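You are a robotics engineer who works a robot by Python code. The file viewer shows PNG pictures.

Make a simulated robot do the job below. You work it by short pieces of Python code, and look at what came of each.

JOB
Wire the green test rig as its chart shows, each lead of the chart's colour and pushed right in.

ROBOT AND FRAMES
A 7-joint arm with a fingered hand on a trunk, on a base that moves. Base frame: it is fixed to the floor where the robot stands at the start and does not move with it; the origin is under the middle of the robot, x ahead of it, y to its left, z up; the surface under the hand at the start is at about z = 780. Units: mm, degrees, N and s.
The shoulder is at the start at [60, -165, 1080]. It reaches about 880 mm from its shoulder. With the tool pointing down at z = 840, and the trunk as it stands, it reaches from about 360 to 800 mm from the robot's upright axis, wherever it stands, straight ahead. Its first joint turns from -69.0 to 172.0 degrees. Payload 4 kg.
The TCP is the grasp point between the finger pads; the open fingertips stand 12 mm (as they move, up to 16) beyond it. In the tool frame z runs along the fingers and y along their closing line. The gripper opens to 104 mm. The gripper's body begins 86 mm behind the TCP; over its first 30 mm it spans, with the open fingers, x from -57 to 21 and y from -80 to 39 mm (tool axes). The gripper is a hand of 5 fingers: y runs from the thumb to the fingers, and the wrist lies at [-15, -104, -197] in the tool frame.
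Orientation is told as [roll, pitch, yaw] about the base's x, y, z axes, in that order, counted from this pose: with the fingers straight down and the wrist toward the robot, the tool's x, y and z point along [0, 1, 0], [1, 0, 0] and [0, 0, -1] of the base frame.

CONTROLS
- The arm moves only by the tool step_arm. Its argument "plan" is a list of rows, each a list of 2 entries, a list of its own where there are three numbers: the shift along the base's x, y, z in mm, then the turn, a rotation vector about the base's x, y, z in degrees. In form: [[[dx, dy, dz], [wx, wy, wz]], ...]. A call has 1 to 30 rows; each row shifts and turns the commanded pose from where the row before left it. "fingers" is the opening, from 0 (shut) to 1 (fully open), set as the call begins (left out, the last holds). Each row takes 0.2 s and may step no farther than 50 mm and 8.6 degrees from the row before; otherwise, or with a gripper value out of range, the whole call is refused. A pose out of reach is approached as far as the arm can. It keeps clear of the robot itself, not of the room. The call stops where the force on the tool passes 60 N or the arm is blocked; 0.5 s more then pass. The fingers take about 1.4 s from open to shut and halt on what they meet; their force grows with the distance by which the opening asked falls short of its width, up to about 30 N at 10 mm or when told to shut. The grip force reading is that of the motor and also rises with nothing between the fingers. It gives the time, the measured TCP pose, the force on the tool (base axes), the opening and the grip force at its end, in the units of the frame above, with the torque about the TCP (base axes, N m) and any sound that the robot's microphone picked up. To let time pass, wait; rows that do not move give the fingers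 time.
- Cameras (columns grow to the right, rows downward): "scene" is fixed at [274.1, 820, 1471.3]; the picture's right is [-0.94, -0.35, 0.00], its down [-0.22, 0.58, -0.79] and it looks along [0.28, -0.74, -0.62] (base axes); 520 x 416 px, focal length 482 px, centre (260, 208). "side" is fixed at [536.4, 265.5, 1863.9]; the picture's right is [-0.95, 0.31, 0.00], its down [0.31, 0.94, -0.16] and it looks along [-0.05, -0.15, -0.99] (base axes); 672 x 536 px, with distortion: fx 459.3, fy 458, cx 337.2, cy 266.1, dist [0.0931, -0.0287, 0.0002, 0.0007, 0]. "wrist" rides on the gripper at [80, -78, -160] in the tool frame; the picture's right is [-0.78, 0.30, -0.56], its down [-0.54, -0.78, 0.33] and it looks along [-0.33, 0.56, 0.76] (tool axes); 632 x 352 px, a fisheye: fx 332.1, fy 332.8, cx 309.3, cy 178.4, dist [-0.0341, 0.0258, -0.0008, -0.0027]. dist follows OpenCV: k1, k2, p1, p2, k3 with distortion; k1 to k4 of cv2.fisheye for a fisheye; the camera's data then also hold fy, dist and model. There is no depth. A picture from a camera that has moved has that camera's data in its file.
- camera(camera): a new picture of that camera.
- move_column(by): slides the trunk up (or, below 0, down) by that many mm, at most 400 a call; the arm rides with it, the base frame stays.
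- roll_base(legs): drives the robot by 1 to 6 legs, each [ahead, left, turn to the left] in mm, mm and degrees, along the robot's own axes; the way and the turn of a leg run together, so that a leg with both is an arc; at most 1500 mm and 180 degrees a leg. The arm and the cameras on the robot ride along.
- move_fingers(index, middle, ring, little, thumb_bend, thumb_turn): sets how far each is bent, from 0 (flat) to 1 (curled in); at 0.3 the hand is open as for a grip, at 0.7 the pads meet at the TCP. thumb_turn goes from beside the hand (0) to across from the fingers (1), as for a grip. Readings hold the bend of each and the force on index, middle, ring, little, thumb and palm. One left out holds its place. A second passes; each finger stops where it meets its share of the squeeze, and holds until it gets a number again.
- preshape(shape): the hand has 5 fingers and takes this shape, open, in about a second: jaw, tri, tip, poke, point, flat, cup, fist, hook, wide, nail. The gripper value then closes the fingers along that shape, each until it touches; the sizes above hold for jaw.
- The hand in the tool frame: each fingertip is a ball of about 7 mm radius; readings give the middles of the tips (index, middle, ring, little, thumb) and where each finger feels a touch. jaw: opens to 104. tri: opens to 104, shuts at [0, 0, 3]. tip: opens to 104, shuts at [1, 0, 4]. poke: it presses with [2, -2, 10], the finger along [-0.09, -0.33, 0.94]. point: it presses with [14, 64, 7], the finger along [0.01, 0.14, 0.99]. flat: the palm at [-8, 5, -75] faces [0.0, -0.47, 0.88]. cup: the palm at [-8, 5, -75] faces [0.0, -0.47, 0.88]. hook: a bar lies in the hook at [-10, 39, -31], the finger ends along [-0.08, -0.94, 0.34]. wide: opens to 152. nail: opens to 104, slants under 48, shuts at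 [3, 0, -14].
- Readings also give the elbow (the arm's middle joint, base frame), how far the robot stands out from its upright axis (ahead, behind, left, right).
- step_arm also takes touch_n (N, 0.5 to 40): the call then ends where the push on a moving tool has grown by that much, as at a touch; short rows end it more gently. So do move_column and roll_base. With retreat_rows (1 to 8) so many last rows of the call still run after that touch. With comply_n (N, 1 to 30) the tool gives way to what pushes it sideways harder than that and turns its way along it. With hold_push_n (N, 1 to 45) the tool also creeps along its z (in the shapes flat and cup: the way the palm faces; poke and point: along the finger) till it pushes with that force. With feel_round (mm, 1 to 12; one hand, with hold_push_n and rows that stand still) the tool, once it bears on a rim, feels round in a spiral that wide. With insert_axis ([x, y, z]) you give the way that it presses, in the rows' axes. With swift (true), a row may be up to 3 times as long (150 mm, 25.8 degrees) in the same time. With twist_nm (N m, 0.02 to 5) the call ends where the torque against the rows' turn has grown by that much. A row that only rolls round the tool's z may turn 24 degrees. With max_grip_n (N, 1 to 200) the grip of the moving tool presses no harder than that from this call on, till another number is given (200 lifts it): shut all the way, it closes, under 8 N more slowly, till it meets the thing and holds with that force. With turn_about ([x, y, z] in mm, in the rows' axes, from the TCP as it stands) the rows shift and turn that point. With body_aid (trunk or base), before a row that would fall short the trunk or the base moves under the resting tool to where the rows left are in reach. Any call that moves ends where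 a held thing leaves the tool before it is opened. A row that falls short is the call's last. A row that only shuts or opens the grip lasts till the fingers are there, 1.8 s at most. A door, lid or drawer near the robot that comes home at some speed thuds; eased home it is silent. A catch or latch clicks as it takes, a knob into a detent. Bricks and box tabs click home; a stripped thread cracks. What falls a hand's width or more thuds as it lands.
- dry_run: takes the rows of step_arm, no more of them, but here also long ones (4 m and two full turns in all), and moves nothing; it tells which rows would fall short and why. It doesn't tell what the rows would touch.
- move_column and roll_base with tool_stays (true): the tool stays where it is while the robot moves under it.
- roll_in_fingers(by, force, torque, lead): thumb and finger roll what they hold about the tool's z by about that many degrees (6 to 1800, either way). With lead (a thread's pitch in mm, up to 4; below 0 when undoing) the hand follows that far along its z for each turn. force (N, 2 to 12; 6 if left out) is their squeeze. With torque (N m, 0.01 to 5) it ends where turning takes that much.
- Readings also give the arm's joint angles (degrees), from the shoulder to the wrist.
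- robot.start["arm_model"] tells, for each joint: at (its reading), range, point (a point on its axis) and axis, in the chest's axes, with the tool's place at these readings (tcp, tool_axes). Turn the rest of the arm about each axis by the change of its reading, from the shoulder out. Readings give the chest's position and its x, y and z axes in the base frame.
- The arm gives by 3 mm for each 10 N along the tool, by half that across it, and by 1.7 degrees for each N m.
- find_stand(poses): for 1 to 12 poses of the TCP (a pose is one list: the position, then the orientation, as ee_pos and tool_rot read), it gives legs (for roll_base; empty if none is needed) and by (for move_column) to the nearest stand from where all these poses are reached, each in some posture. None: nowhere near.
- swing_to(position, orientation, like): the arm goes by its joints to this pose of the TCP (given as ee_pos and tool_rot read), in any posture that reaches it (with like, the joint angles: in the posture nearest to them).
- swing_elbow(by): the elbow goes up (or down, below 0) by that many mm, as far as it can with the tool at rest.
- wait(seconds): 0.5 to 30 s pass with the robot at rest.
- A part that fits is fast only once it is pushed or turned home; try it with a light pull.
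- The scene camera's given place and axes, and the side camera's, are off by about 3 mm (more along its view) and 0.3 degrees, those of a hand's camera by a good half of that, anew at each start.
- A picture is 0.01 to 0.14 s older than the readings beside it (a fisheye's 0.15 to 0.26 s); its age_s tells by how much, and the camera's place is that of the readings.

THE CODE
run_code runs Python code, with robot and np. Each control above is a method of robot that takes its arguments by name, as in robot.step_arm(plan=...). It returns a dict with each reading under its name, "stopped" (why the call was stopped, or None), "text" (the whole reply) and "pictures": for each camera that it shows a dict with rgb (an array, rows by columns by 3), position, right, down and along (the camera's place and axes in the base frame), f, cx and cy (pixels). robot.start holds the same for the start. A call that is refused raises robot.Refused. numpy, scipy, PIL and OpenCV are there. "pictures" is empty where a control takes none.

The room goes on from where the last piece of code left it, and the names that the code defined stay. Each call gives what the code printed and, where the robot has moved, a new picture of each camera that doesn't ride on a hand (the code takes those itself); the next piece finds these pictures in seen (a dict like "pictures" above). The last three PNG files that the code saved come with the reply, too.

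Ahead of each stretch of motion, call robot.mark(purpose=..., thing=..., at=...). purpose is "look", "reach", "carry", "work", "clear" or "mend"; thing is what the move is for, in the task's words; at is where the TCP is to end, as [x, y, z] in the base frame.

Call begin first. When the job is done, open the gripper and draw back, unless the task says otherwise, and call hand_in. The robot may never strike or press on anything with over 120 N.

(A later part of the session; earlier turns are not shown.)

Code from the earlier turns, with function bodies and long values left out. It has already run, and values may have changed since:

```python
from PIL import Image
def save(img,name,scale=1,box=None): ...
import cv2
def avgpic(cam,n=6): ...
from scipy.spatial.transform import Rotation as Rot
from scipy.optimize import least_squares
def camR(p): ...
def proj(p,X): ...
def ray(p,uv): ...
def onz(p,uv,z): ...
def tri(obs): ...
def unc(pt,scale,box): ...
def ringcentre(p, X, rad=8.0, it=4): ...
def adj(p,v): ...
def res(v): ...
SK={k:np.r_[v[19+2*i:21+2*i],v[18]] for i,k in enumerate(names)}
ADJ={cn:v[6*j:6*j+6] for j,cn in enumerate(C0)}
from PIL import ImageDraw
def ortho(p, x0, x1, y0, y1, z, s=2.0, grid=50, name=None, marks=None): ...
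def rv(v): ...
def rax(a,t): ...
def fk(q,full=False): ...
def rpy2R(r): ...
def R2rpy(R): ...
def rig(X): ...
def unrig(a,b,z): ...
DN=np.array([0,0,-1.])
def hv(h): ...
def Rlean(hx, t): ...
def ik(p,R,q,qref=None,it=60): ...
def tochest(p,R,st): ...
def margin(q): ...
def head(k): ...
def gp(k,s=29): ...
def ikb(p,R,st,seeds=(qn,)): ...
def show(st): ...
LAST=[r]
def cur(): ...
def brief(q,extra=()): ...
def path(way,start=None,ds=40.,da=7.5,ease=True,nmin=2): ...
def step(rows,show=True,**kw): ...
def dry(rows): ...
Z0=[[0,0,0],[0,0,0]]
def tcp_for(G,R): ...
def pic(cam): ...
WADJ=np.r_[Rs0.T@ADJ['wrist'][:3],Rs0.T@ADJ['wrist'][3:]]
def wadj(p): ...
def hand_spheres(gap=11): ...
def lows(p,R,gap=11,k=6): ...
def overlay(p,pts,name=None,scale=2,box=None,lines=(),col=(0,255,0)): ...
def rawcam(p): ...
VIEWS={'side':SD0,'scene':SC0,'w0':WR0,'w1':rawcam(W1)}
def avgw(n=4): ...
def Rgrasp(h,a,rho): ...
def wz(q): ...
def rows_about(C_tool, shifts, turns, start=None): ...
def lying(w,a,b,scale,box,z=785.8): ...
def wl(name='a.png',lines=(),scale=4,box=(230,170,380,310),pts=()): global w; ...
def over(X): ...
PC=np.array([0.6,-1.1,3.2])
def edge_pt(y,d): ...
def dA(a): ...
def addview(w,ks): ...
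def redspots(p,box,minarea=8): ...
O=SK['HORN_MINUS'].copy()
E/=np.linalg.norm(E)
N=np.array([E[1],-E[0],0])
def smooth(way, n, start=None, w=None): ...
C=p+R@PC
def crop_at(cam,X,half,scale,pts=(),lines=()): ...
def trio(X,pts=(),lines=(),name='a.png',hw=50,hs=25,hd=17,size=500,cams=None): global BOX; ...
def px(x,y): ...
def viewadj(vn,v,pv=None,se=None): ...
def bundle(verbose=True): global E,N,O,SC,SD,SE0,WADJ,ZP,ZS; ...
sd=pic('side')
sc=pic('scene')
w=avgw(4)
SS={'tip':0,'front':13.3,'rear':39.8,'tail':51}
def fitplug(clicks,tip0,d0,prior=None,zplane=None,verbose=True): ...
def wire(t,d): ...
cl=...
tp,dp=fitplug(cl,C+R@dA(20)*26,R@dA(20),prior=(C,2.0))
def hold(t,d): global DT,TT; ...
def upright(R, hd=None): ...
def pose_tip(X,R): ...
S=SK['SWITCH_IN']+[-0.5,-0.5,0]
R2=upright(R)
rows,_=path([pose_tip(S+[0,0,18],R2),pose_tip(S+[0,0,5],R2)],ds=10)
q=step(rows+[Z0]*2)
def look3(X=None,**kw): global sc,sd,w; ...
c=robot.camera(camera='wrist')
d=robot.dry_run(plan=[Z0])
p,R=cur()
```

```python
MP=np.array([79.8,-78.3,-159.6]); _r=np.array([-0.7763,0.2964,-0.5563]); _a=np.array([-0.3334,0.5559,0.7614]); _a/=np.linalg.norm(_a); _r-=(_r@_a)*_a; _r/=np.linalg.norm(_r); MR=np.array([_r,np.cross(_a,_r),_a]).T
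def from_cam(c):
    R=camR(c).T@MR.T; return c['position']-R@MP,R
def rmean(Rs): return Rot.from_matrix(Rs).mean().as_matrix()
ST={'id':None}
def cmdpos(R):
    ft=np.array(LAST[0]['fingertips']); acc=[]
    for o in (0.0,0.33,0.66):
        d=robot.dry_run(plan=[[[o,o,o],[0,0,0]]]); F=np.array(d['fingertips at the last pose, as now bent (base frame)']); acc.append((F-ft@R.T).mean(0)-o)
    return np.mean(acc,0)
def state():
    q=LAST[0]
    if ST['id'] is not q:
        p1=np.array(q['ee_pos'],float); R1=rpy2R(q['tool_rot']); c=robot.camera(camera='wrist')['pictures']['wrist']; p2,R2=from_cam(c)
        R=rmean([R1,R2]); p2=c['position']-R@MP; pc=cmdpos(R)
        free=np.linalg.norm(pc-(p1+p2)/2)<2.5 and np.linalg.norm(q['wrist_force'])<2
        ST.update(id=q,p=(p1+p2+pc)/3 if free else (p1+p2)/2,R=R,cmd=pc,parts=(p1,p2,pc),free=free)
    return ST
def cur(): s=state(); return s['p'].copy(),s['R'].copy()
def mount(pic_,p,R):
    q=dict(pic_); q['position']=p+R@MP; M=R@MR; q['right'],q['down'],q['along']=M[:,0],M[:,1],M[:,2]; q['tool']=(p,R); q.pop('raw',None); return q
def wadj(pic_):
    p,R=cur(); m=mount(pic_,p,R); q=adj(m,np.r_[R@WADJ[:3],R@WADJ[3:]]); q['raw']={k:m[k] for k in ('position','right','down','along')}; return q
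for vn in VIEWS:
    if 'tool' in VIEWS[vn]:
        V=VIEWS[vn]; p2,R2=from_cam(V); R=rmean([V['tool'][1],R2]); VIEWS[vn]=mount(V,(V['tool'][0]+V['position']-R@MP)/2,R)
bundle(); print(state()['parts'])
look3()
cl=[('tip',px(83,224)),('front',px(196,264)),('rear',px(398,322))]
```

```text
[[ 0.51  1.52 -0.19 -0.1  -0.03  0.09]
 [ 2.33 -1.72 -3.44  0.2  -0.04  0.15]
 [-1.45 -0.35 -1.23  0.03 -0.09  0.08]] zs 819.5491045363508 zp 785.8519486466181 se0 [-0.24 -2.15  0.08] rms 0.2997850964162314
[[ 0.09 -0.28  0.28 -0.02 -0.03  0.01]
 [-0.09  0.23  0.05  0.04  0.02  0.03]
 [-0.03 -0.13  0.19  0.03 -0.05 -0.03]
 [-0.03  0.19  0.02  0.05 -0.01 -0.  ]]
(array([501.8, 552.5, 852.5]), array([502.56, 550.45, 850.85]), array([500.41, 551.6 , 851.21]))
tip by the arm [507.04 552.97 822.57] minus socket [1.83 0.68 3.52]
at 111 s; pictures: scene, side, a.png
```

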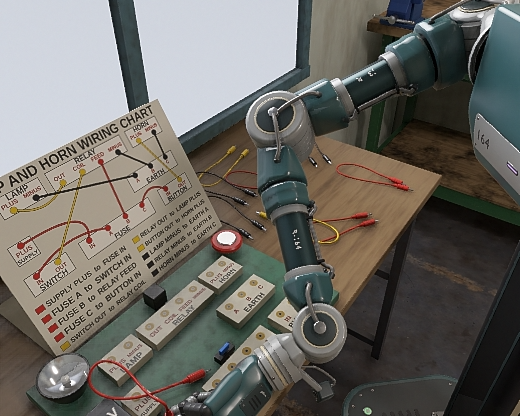

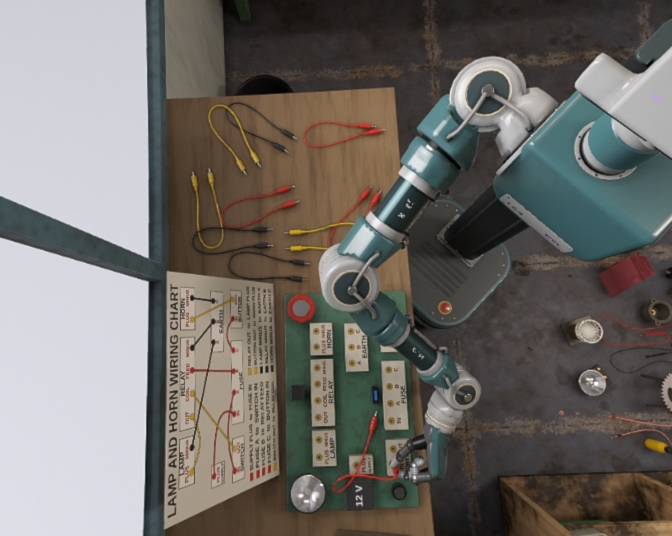

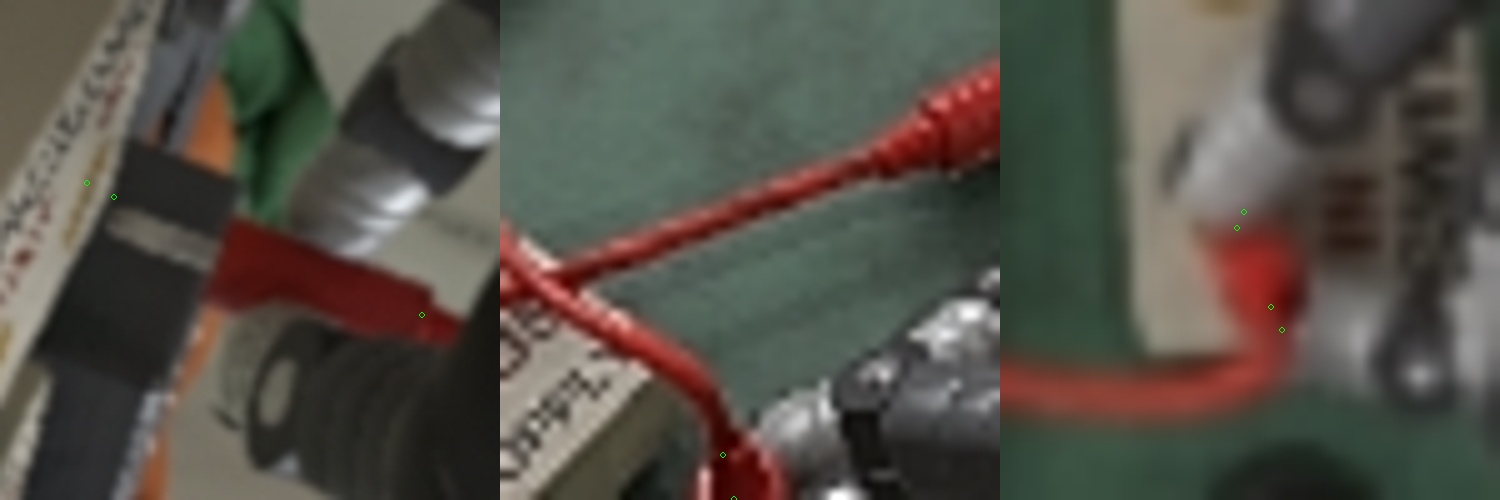

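```python
robot.mark(purpose='work',thing='red lead, first plug, into SWITCH IN',at=(cur()[0]-[0,0,17]).round().tolist())
q=step([[[-0.9,0.4,-0.5],[0,0,0]],[[-0.5,0.2,-0.8],[0,0,0]]]+[[[0,0,-1.0],[0,0,0]]]*9+[Z0]*2,touch_n=2.2); wz(q); print(q['fingertips'])
w=avgw(3); overlay(w,[],'a.png',7,(225,195,355,285))
```

```text
time 113.1; stopped stopped in row 7: the force on the tool changed by as much as was asked; the commanded pose now lies on the row's line, as far along as the tool got; ee_pos [497.8, 552.3, 848.6]; tool_rot [-66.9, -0.5, 99.8]; wrist_force [-0.6, -0.4, 1.4]; finger_gap 8.0; grasp_force 5.2; finger forces [4.0, 0.1, 0.0, 0.0, 4.2, 0.0]; joint angles [68.3, -1.3, -116.4, 83.8, -11.3, -68.2, 36.6]
    touch : [[0.3, 5.5, 5.2], None, None, None, [1.1, -6.7, 3.5]]
    joints allow a turn about the tool's z of : [80.0, -100.0]
    stopped in row 7 : the force on the tool changed by as much as was asked; the commanded pose now lies on the row's line, as far along as the tool got
tips [array([499.2, 562.9, 845.7]), array([501.7, 541.2, 846. ])] touch [(0, array([501.5, 558.5, 846.3])), (4, array([501.7, 546.2, 846.2]))]
[[1.5, 10.2, 4.1], [-7.4, -2.5, -56.9], [-25.4, -4.9, -63.6], [-37.0, -6.1, -68.9], [1.5, -11.6, 2.8]]
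at 113 s; pictures: scene, side, a.png
```

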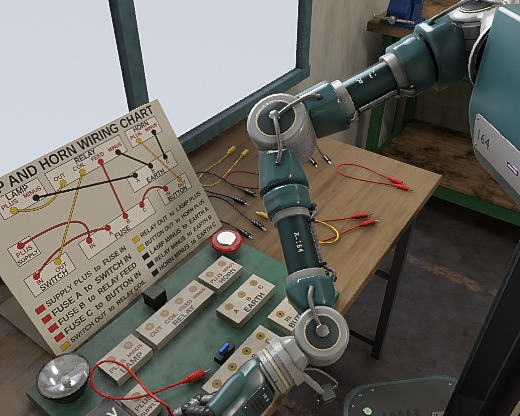

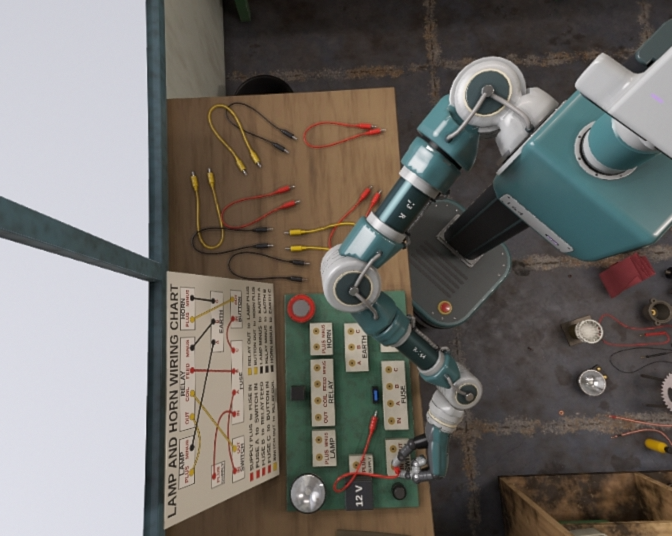

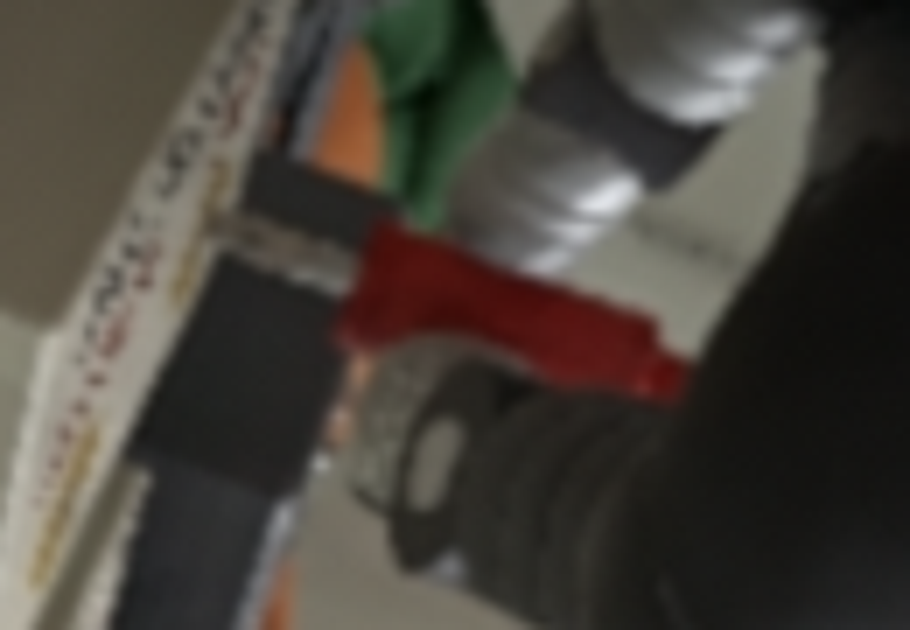

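```python
S=SK['SWITCH_IN'].copy(); sc=avgpic('scene',3); sc=adj(sc,ADJ['scene']); sd=adj(avgpic('side',3),ADJ['side'])
def wire(t,d,r0=5.4):
    b1=np.cross(d,[0.3,0.5,0.81]); b1/=np.linalg.norm(b1); b2=np.cross(d,b1); an=np.linspace(0,2*np.pi,25)
    ring=lambda s,r_:[t-s*d+r_*(np.cos(a)*b1+np.sin(a)*b2) for a in an]
    return [[t,t-51*d],ring(13.3,r0),ring(39.6,r0)]
trio(S+[0,0,25],lines=wire(S,DN),hs=18,hd=12,pts=[SK['SWITCH_OUT']]); print(state()['parts'])
```

```text
scene diff 0.7964758999013807
side diff 0.8090370321013978
(array([497.8, 552.3, 848.6]), array([498.13, 552.51, 845.8 ]), array([498.62, 552.26, 847.2 ]))
at 113 s; pictures: a.png
```

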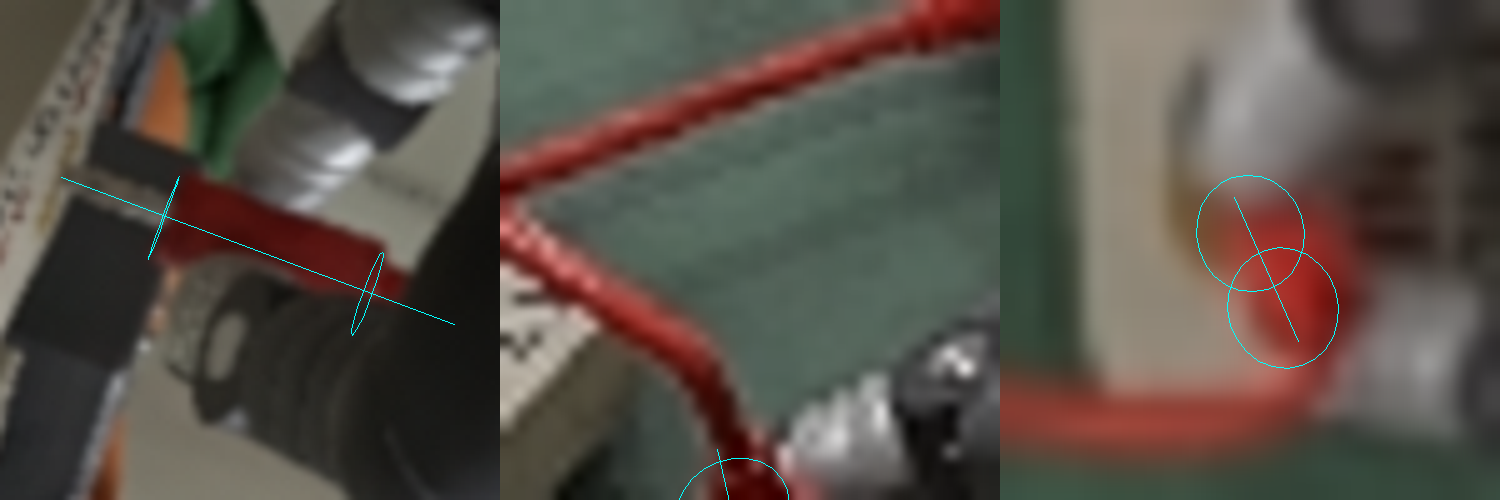

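```python
q=step([[[0,0,2.0],[0,0,0]],[[1.4,0.3,0.5],[0,0,0]],[[1.2,0.3,0],[0,0,0]]]+[Z0]*2); wz(q)
w=avgw(3); sc=pic('scene'); sd=pic('side')
trio(S+[0,0,25],lines=wire(S+[0,0,2],DN),hs=18,hd=12); print(state()['parts'])
```

```text
time 114.4; stopped None; ee_pos [501.7, 553.8, 849.6]; tool_rot [-66.9, -0.5, 99.8]; wrist_force [0.7, -0.3, -0.1]; finger_gap 8.1; grasp_force 4.6; finger forces [2.9, 0.0, 0.0, 0.0, 3.2, 0.1]; joint angles [68.6, -1.2, -116.1, 83.5, -11.0, -67.6, 36.3]
    mean force : [-0.07, -0.1, 0.06]
    touch : [[1.1, 4.4, 4.5], None, None, None, [1.3, -7.2, 5.2]]
    joints allow a turn about the tool's z of : [80.0, -100.0]
tips [array([503.1, 564.4, 846.7]), array([505.6, 542.7, 847. ])] touch [(0, array([504.6, 558.8, 846.9])), (4, array([507.1, 547.5, 846.3]))]
(array([501.7, 553.8, 849.6]), array([502.36, 554.95, 848.72]), array([501.49, 553.02, 849.48]))
at 114 s; pictures: scene, side, a.png
```

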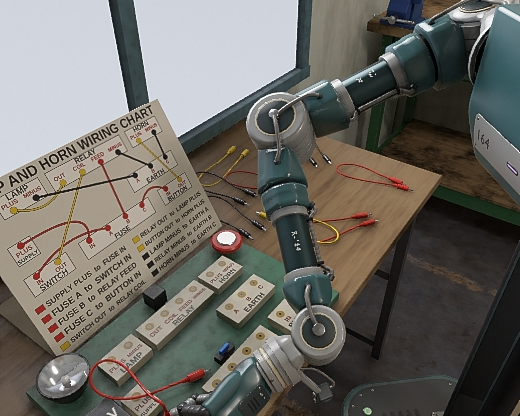

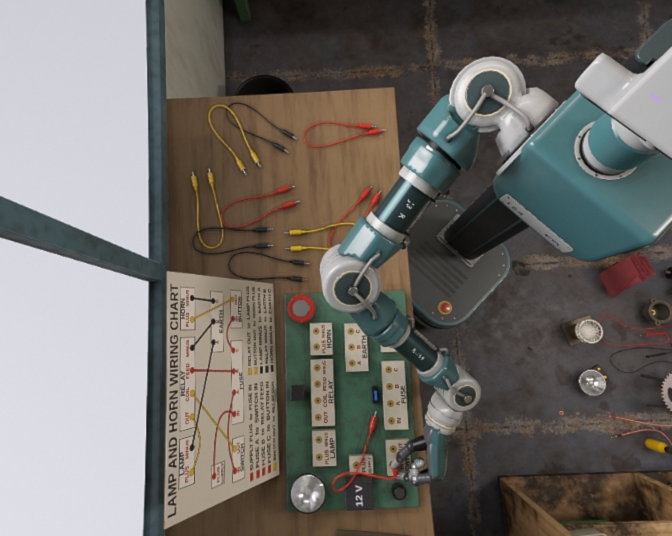

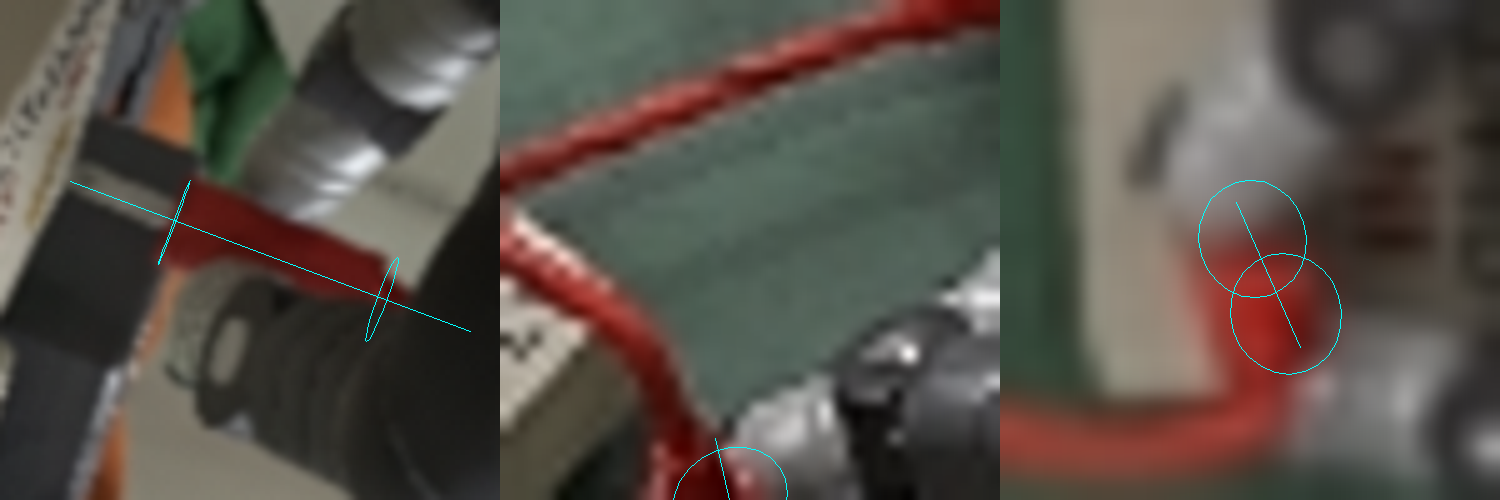

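```python
q=step([[[0,0,-1.0],[0,0,0]]]*12+[Z0]*2,touch_n=2.5); wz(q); print(q['fingertips'])
w=avgw(3); sc=pic('scene'); sd=pic('side')
trio(S+[0,0,20],lines=wire(S,DN),hs=18,hd=12); print(state()['parts'])
```

```text
time 116.8; stopped stopped in row 9: the force on the tool changed by as much as was asked; the commanded pose now lies on the row's line, as far along as the tool got; ee_pos [500.5, 553.1, 842.7]; tool_rot [-66.8, -0.5, 99.8]; wrist_force [-1.2, -0.3, 0.7]; finger_gap 5.9; grasp_force 4.5; finger forces [1.5, 0.1, 0.0, 0.1, 1.6, 0.1]; joint angles [67.6, -1.3, -116.3, 82.8, -11.9, -67.3, 36.7]
    touch : [[0.9, 1.5, 6.9], None, None, None, [1.6, -4.4, 7.1]]
    joints allow a turn about the tool's z of : [80.0, -100.0]
    stopped in row 9 : the force on the tool changed by as much as was asked; the commanded pose now lies on the row's line, as far along as the tool got
tips [array([502.2, 560.1, 840.1]), array([502.3, 546.1, 839.2])] touch [(0, array([506.1, 555.6, 839.2])), (4, array([507.1, 549.8, 838.4]))]
[[1.3, 6.6, 3.7], [-9.2, -2.8, -56.0], [-25.4, -5.1, -63.9], [-37.6, -6.1, -69.1], [2.9, -7.2, 1.9]]
(array([500.5, 553.1, 842.7]), array([501.16, 552.79, 841.94]), array([501.94, 552.5 , 842.66]))
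at 118 s; pictures: scene, side, a.png
```

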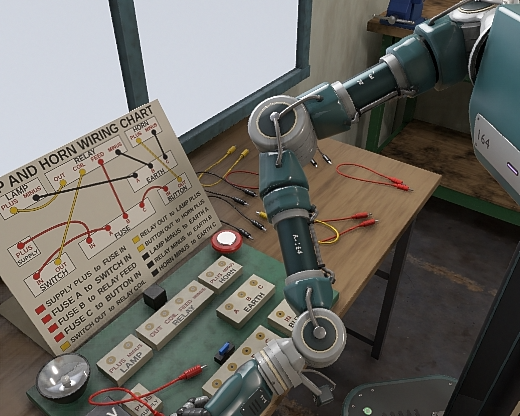

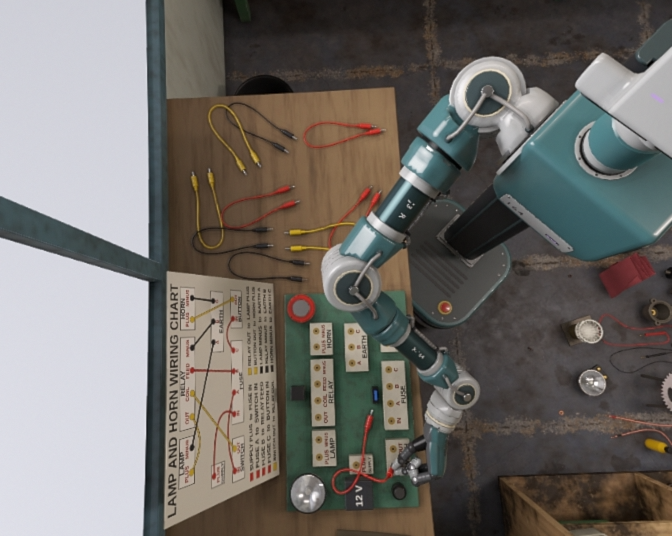

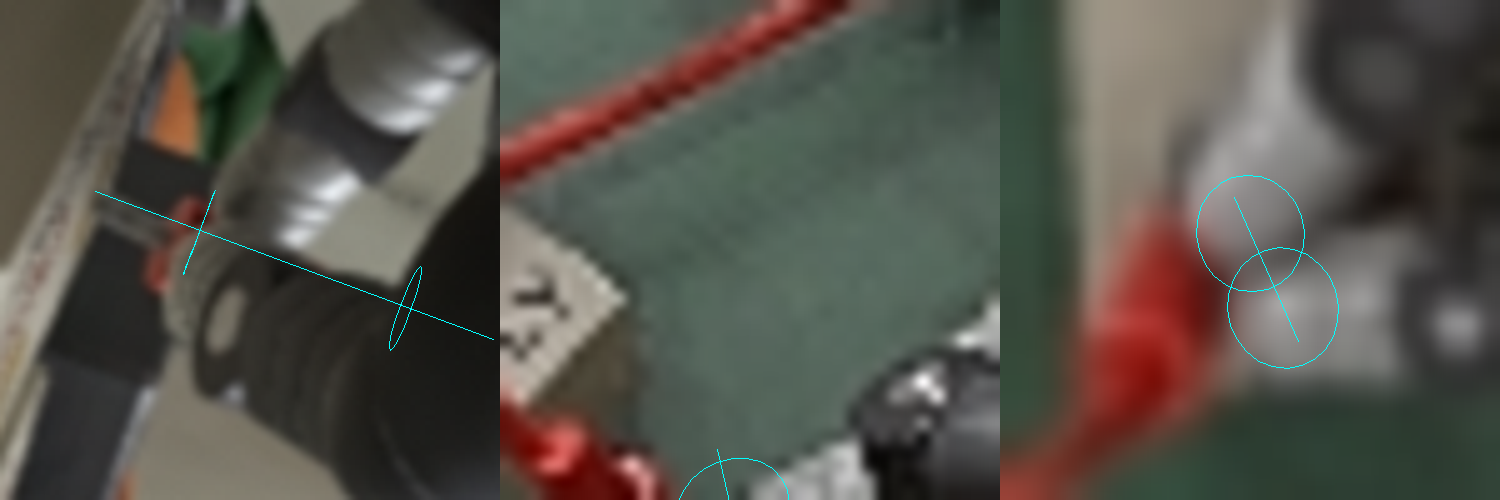

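```python
w=avgw(10); overlay(w,[],'a.png',12,(235,205,320,265))
sd=adj(avgpic('side',4),ADJ['side']); sc=adj(avgpic('scene',4),ADJ['scene'])
trio(S+[8,4,20],name='b.png',hs=30,hd=20,cams=(w,sc,sd))
```

```text
side diff 0.8076405546671405
scene diff 0.7988319773175543
at 121 s; pictures: a.png, b.png
```

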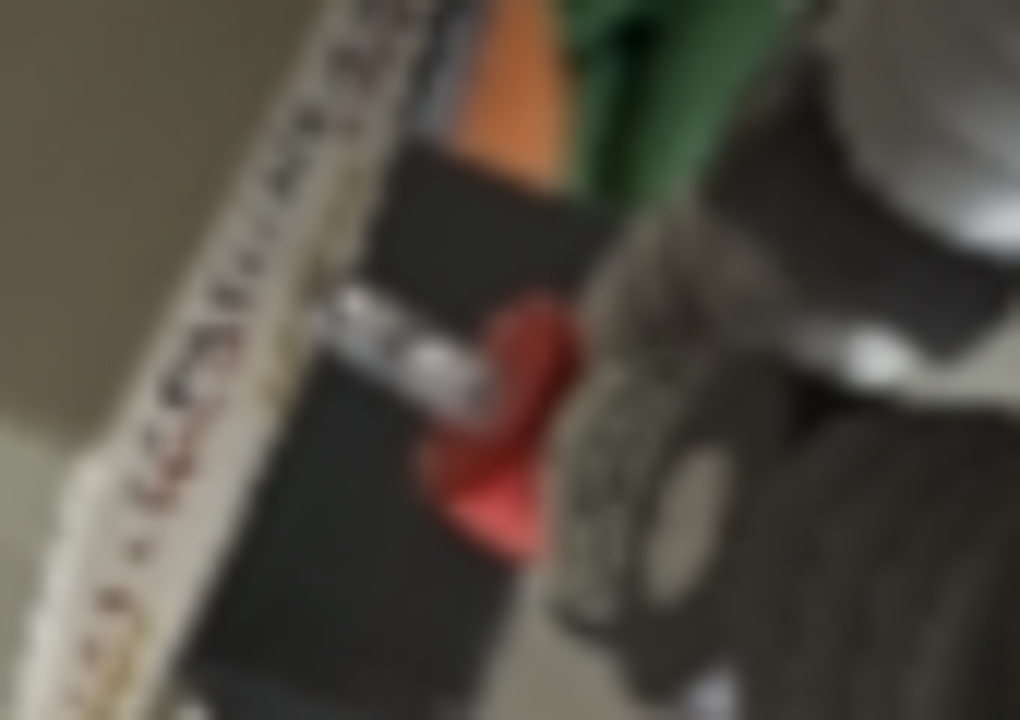

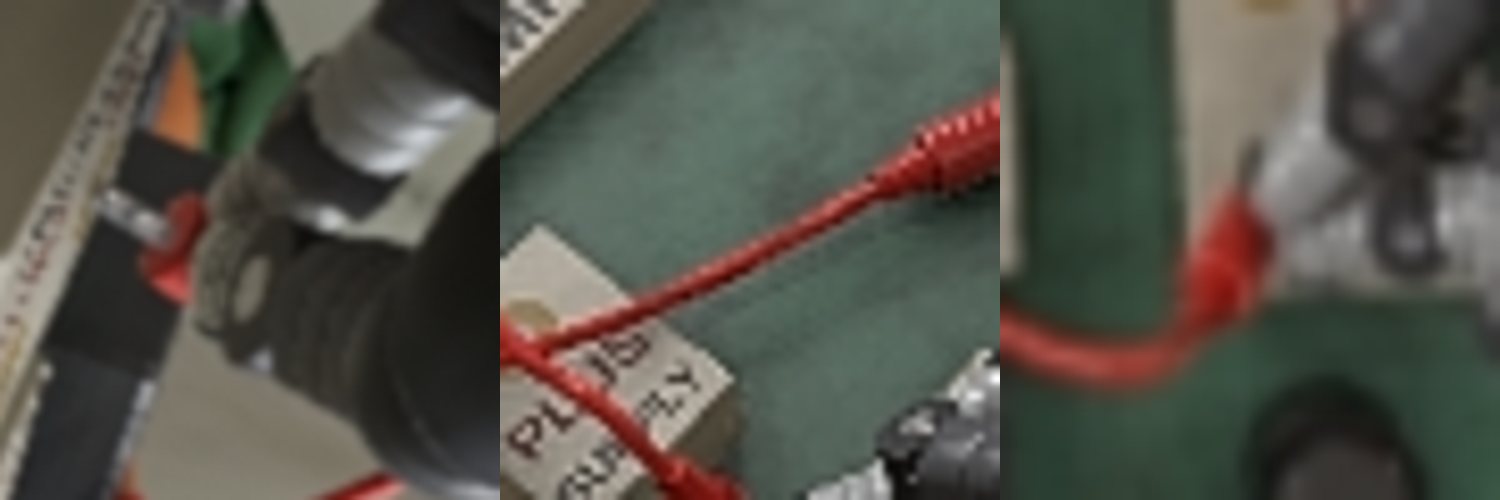

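```python
p,R=cur()
way=[(p+np.array([-9,-2,8]),R),(p+np.array([-16,-3,45]),Rlean(192,-50)),(S+[8,4,100],Rlean(195,-5))]
rows,_=path(way,ds=22,da=7); d=dry(rows)
robot.mark(purpose='mend',thing='red lead, first plug: regrip from above with three fingers',at=(S+[8,4,100]).round().tolist())
q=step(rows)
q=robot.preshape(shape='tri'); LAST[0]=q; print(q['fingertips'])
q=step([Z0]*2,fingers=0.24); print(q['fingertips'],q['bend'])
w=avgw(3); sc=pic('scene'); sd=pic('side')
trio(S+[8,4,20],hs=30,hd=20,pts=[S]); overlay(w,[S],'b.png',3,(150,100,450,330))
```

```text
DRY: every row is in reach
fingertips at the last pose, as now bent (base frame): [[512.0, 559.0, 916.0], [518.0, 555.0, 980.0], [534.0, 556.0, 987.0], [545.0, 558.0, 993.0], [516.0, 551.0, 917.0]]
time 124.1; stopped None; ee_pos [513.4, 556.1, 920.4]; tool_rot [-5.0, 0.0, 105.0]; wrist_force [0.5, 0.0, 0.9]; finger_gap 0.0; grasp_force 9.3; finger forces [0.0, 0.0, 0.0, 0.0, 0.1, 0.0]; joint angles [82.5, 7.4, -96.3, 70.7, 90.7, -43.7, -17.2]
    joints allow a turn about the tool's z of : [130.0, -50.0]
[[8.3, 55.6, 4.0], [-8.8, 50.1, 4.3], [-25.3, -7.0, -59.4], [-36.3, -8.0, -65.1], [-0.3, -56.1, 2.9]]
time 127.2; stopped None; ee_pos [513.4, 556.1, 920.3]; tool_rot [-5.0, 0.0, 104.9]; wrist_force [0.1, -0.4, 0.1]; finger_gap 23.1; grasp_force 0.0; finger forces [0.0, 0.0, 0.1, 0.0, 0.0, 0.1]; joint angles [82.5, 7.4, -96.3, 70.7, 90.6, -43.7, -17.2]
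    mean force : [0.14, -0.19, -0.14]
    joints allow a turn about the tool's z of : [130.0, -50.0]
[[8.5, 18.4, 4.1], [-9.1, 18.6, 3.7], [-25.2, -7.4, -54.2], [-35.9, -7.8, -61.2], [0.3, -20.1, 3.1]] [0.61, 0.61, 0.95, 0.96, 0.61, 1.0]
at 127 s; pictures: scene, side, a.png, b.png
```

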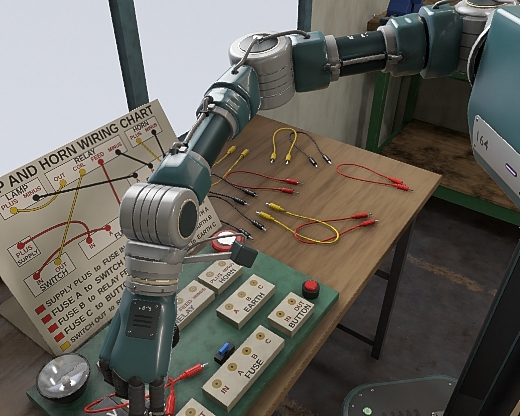

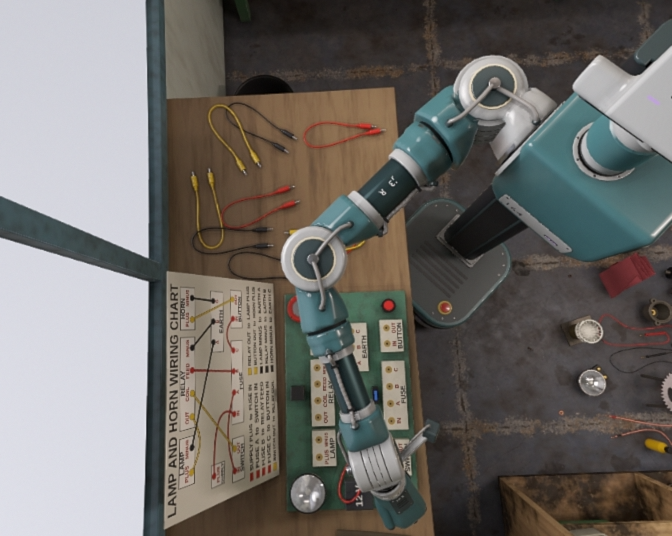

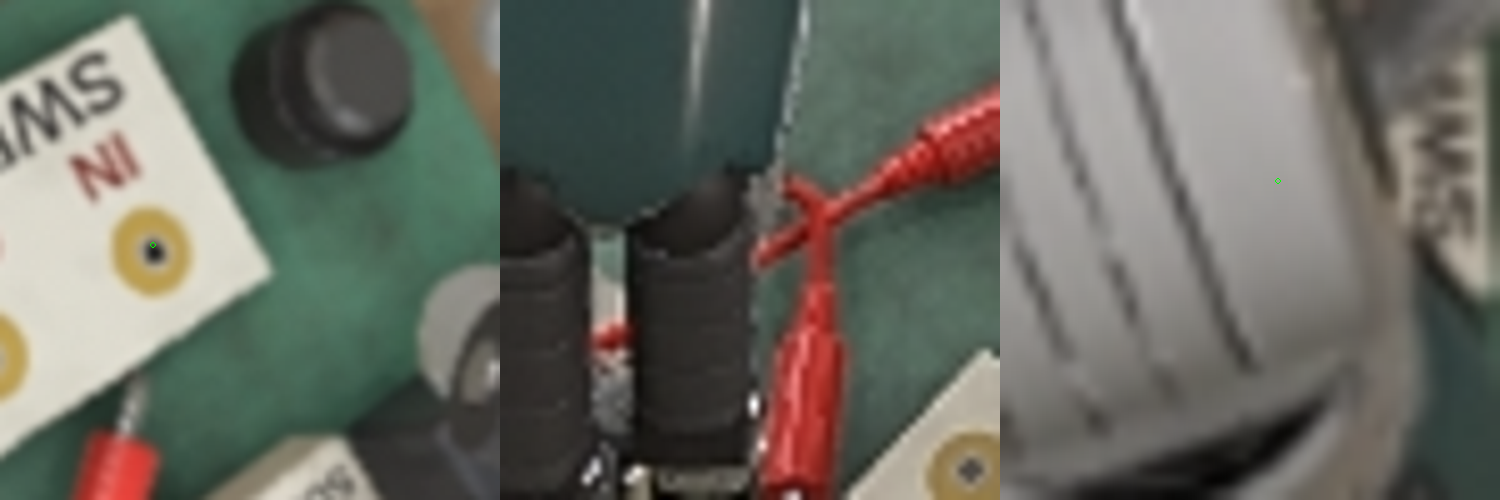

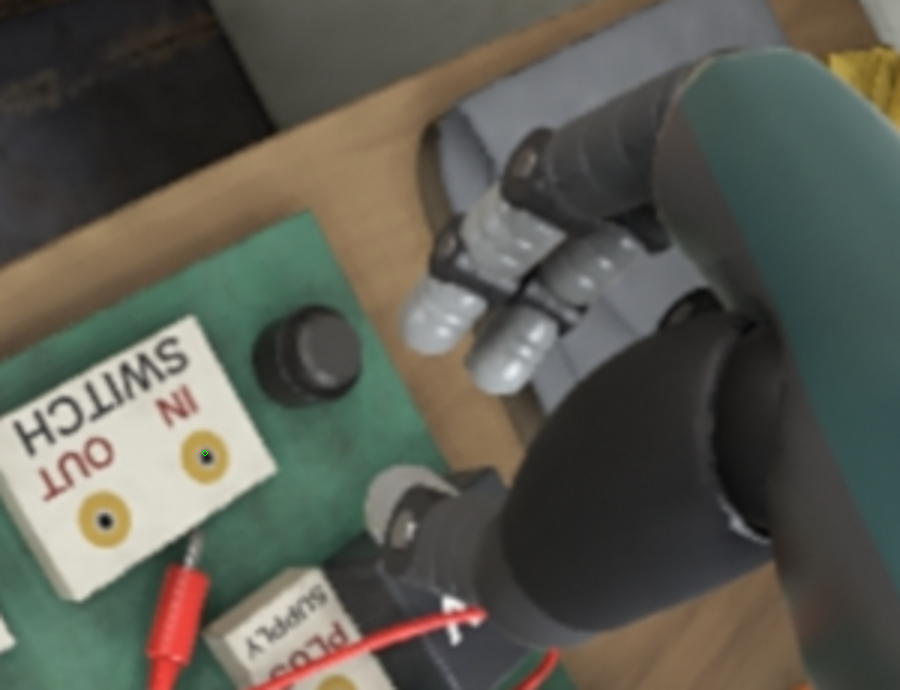

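```python
def rigview(p,e0,e1,n0,n1,z,s=3.0,grid=20,name=None,marks=()):
    # up = +n, left = +e
    H=int((n1-n0)*s); W=int((e1-e0)*s); ns=n1-(np.arange(H)+.5)/s; es=e1-(np.arange(W)+.5)/s
    Nn,Ee=np.meshgrid(ns,es,indexing='ij'); X=O+Ee.reshape(-1,1)*E+Nn.reshape(-1,1)*N; X[:,2]=z
    uv=proj(p,X).astype(np.float32); im=cv2.remap(p['rgb'],uv[:,0].reshape(H,W),uv[:,1].reshape(H,W),cv2.INTER_CUBIC)
    I=Image.fromarray(im); d=ImageDraw.Draw(I,'RGBA')
    for x in np.arange(np.ceil(n0/grid)*grid,n1,grid): d.line([(0,(n1-x)*s),(W,(n1-x)*s)],fill=(0,255,255,45)); d.text((2,(n1-x)*s),'%d'%x,fill=(0,255,255,255))
    for y in np.arange(np.ceil(e0/grid)*grid,e1,grid): d.line([((e1-y)*s,0),((e1-y)*s,H)],fill=(0,255,255,45)); d.text(((e1-y)*s+2,2),'%d'%y,fill=(0,255,255,255))
    for m in marks:
        m=rig(m); u,v_=(e1-m[0])*s,(n1-m[1])*s; d.ellipse([u-3,v_-3,u+3,v_+3],outline=(0,255,0,255))
    if name: I.save(name)
    global RV; RV=(e1,n1,s,z)
    return I
def rvp(x,y): e1,n1,s,z=RV; return unrig(e1-(x+.5)/s,n1-(y+.5)/s,z)
rigview(w,100,340,-200,20,805.5,4,name='a.png'); rigview(sc,100,340,-200,20,805.5,3,name='b.png')
```

```text
at 127 s; pictures: a.png, b.png
```

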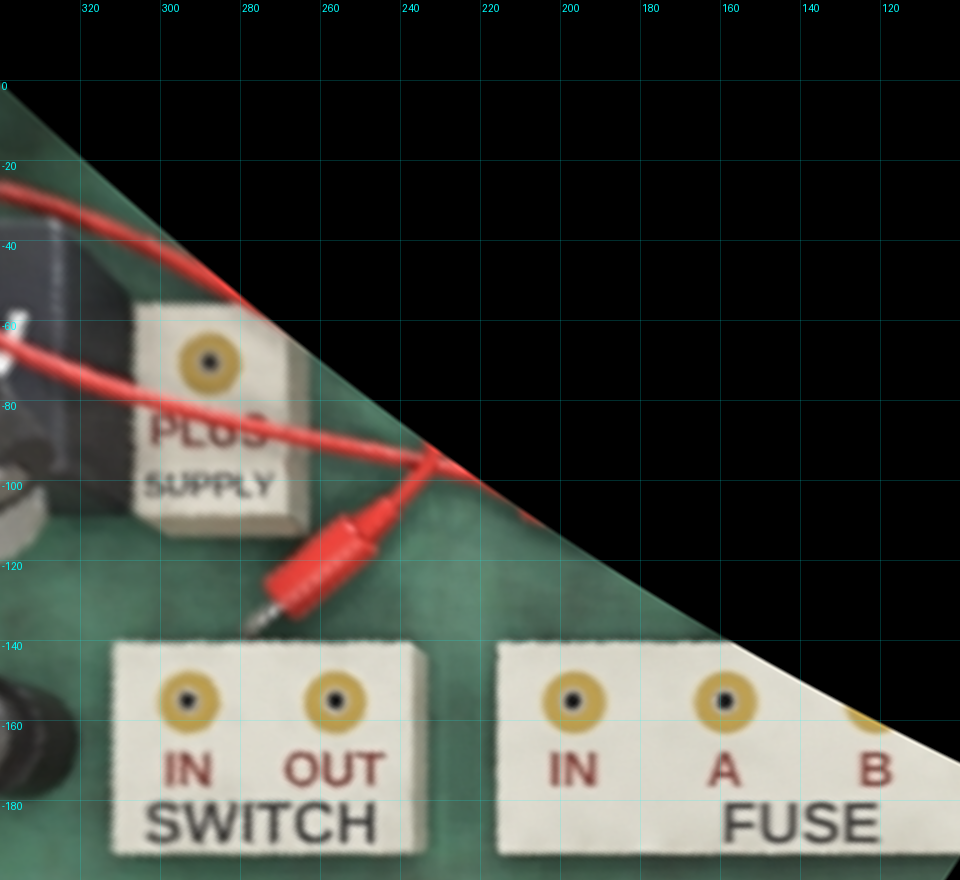

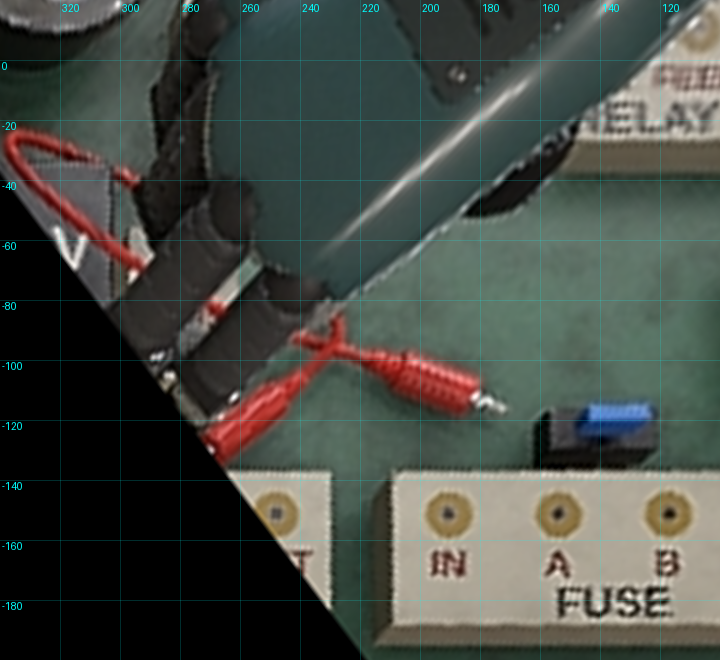

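```python
tip=unrig(171.5,-116,805.5); h=np.degrees(np.arctan2(*(tip-unrig(207,-103,805.5))[[1,0]]))%360; print(h)
PT3=np.array([-0.1,-0.8,3.5])
G=tip-(13.3+10.5)*hv(h); G[2]=808.5; Rg=Rgrasp(h,0,0); T=G-Rg@PT3
rows,_=path([(T+[0,0,60],Rgrasp(h-8,0,0)),(T+[0,0,22],Rg)],ds=25,da=7); d=dry(rows+[[[0,0,-22],[0,0,0]]])
if 'every row is in reach' in d['text']:
    robot.mark(purpose='reach',thing='red lead, plug for FUSE A',at=T.round().tolist())
    q=step(rows+[Z0]*2,fingers=0.2)
    w=avgw(3); sc=pic('scene'); sd=pic('side'); trio(G,pts=[tip,tip-39.8*hv(h)],hw=60,hs=30,cams=(w,sc))
```

```text
233.59109517922303
DRY: every row is in reach
fingertips at the last pose, as now bent (base frame): [[507.0, 453.0, 808.0], [518.0, 467.0, 808.0], [548.0, 464.0, 867.0], [555.0, 472.0, 873.0], [544.0, 436.0, 809.0]]
time 130.1; stopped None; ee_pos [529.0, 450.0, 833.0]; tool_rot [0.2, -0.1, 143.7]; wrist_force [0.5, -0.1, -0.6]; finger_gap 22.1; grasp_force 0.1; finger forces [0.0, 0.0, 0.0, 0.0, 0.0, 0.1]; joint angles [69.9, 12.3, -88.3, 58.2, 111.9, -67.1, -80.1]
    mean force : [0.07, 0.22, -0.14]
    joints allow a turn about the tool's z of : [50.0, -40.0]
at 130 s; pictures: scene, side, a.png
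```

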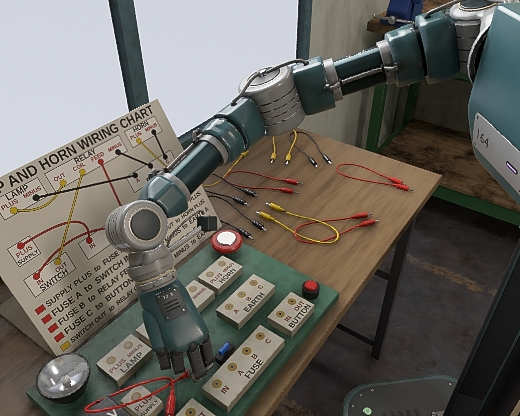

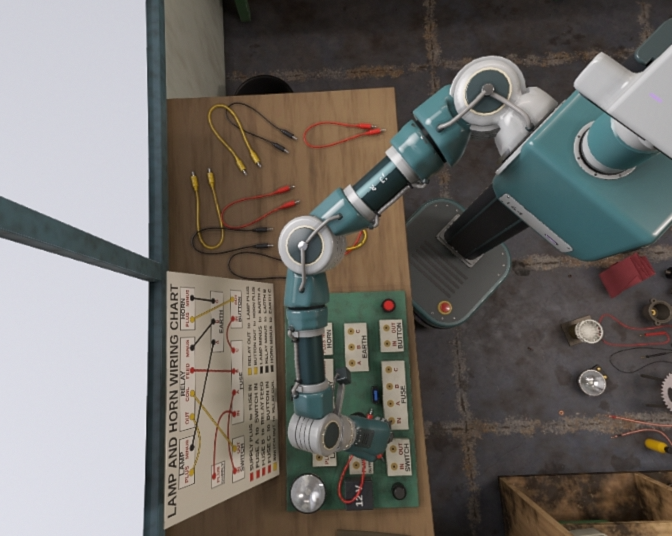

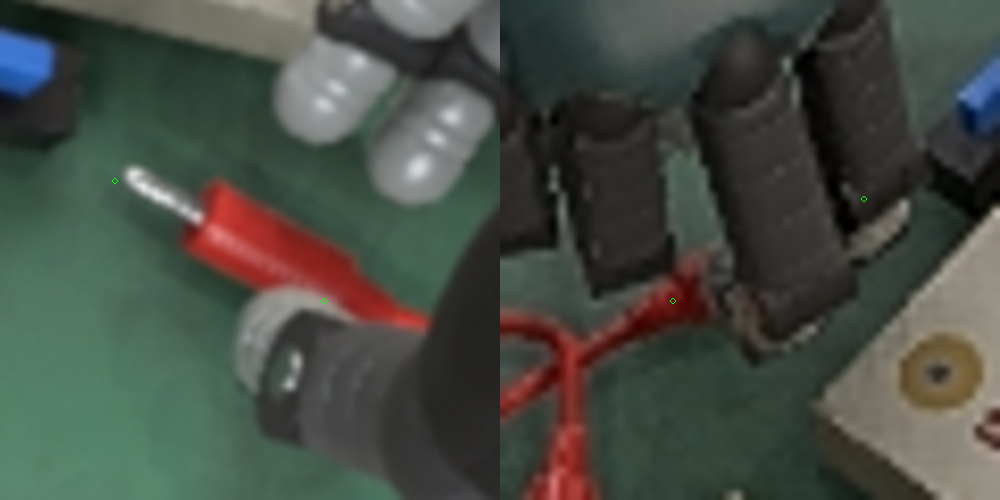

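```python
cl=[('tip',px(126,171)),('front',px(203,217)),('rear',px(345,291)),('tail',px(395,318)),('tip',(sc,proj(sc,tip)[0])),('rear',(sc,proj(sc,unrig(208.5,-102.5,805.5))[0])),('rear',px(692,288)),('tail',px(640,315))]
tp,dp=fitplug(cl,tip,hv(h)); print(rig(tp),np.degrees(np.arctan2(dp[1],dp[0]))%360)
trio(G,lines=wire(tp,dp),hw=60,hs=30,cams=(w,sc)); print(state()['parts'])
```

```text
tip [513.19 429.33 808.9 ] dir [-0.58 -0.81 -0.03] | tool: tip [24.96  0.03 25.02] a 1.9 b -1.0 grip from tip 25.0 axis off pinch [-0.67  1.55 20.98] | sd [0.26 0.33 0.76 0.57 0.98] rms 1.55
[ 171.79 -116.76  808.9 ] 234.58696465534584
(array([529., 450., 833.]), array([528.27, 449.99, 834.04]), array([527.12, 448.33, 834.45]))
at 130 s; pictures: a.png
```

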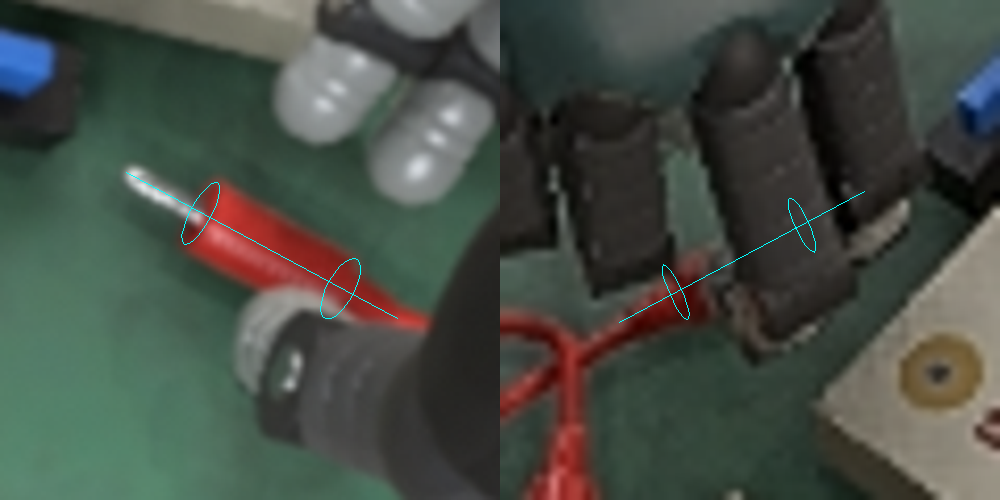

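```python
def cpath(way,**kw):
    s=state(); st=(s['cmd']*0.5+s['p']*0.5 if s['free'] else s['p'],s['R']); return path(way,start=st,**kw)[0]
h=234.5; G=tp-23.8*dp; G[2]=810.5; Rg=Rgrasp(h,0,0); T=G-Rg@PT3
q=step(cpath([(T+[0,0,5],Rg)],ds=8),show=False)
q=step([[[0,0,-1.0],[0,0,0]]]*12,touch_n=5); wz(q); print(q['fingertips'])
def wz(q):
    p=np.array(q['ee_pos']); R=rpy2R(q['tool_rot']); idx=(0,1,4) if q['shape']=='tri' else (0,4)
    print('tips',[q['fingertips'][i] for i in idx],'z',[round(float((p+R@np.array(q['fingertips'][i]))[2]),1) for i in idx],'touch z',[(i,round(float((p+R@np.array(t))[2]),1)) for i,t in enumerate(q.get('touch') or []) if t is not None])
wl('a.png')
q=step([Z0]*2,fingers=0.0,max_grip_n=8); wz(q)
wl('b.png')
```

```text
time 133.3; stopped stopped in row 9: the force on the tool changed by as much as was asked; the commanded pose now lies on the row's line, as far along as the tool got; ee_pos [527.2, 448.0, 814.5]; tool_rot [-0.5, 0.1, 144.4]; wrist_force [2.5, -1.1, 1.5]; finger_gap 21.3; grasp_force 0.0; finger forces [0.3, 2.8, 0.0, 0.1, 0.9, 0.0]; joint angles [67.9, 11.4, -88.2, 56.3, 110.7, -66.3, -82.4]
    touch : [None, [-5.7, 39.4, -5.1], None, None, [3.3, -22.7, 11.5]]
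    joints allow a turn about the tool's z of : [50.0, -40.0]
    stopped in row 9 : the force on the tool changed by as much as was asked; the commanded pose now lies on the row's line, as far along as the tool got
tips [array([508.1, 450.9, 810.3]), array([541.5, 437.8, 812.4])] touch [(1, array([498.4, 475.5, 819.6])), (4, array([543.8, 432.2, 803. ]))]
[[8.8, 17.2, 4.1], [-9.0, 16.5, 5.1], [-25.2, -7.4, -54.2], [-35.3, -8.3, -61.7], [0.0, -17.6, 2.1]]
time 134.2; stopped None; ee_pos [524.4, 449.8, 814.5]; tool_rot [-0.3, 0.2, 144.5]; wrist_force [-1.3, 0.3, 1.2]; finger_gap 5.8; grasp_force 7.4; finger forces [2.1, 0.7, 0.0, 0.1, 1.7, 0.0]; joint angles [67.9, 11.5, -88.2, 56.7, 110.6, -66.2, -82.2]
    mean force : [1.13, -0.19, 1.89]
    touch : [[7.3, 6.1, 9.0], [-8.9, 2.7, 4.5], None, None, [-0.2, -10.0, 5.9]]
    joints allow a turn about the tool's z of : [50.0, -40.0]
tips [[8.4, 7.6, 4.9], [-10.3, 8.8, 4.5], [-0.6, -15.0, 3.2]] z [809.5, 810.0, 811.4] touch z [(0, 805.4), (1, 810.0), (4, 808.6)]
at 134 s; pictures: scene, side, a.png, b.png
```

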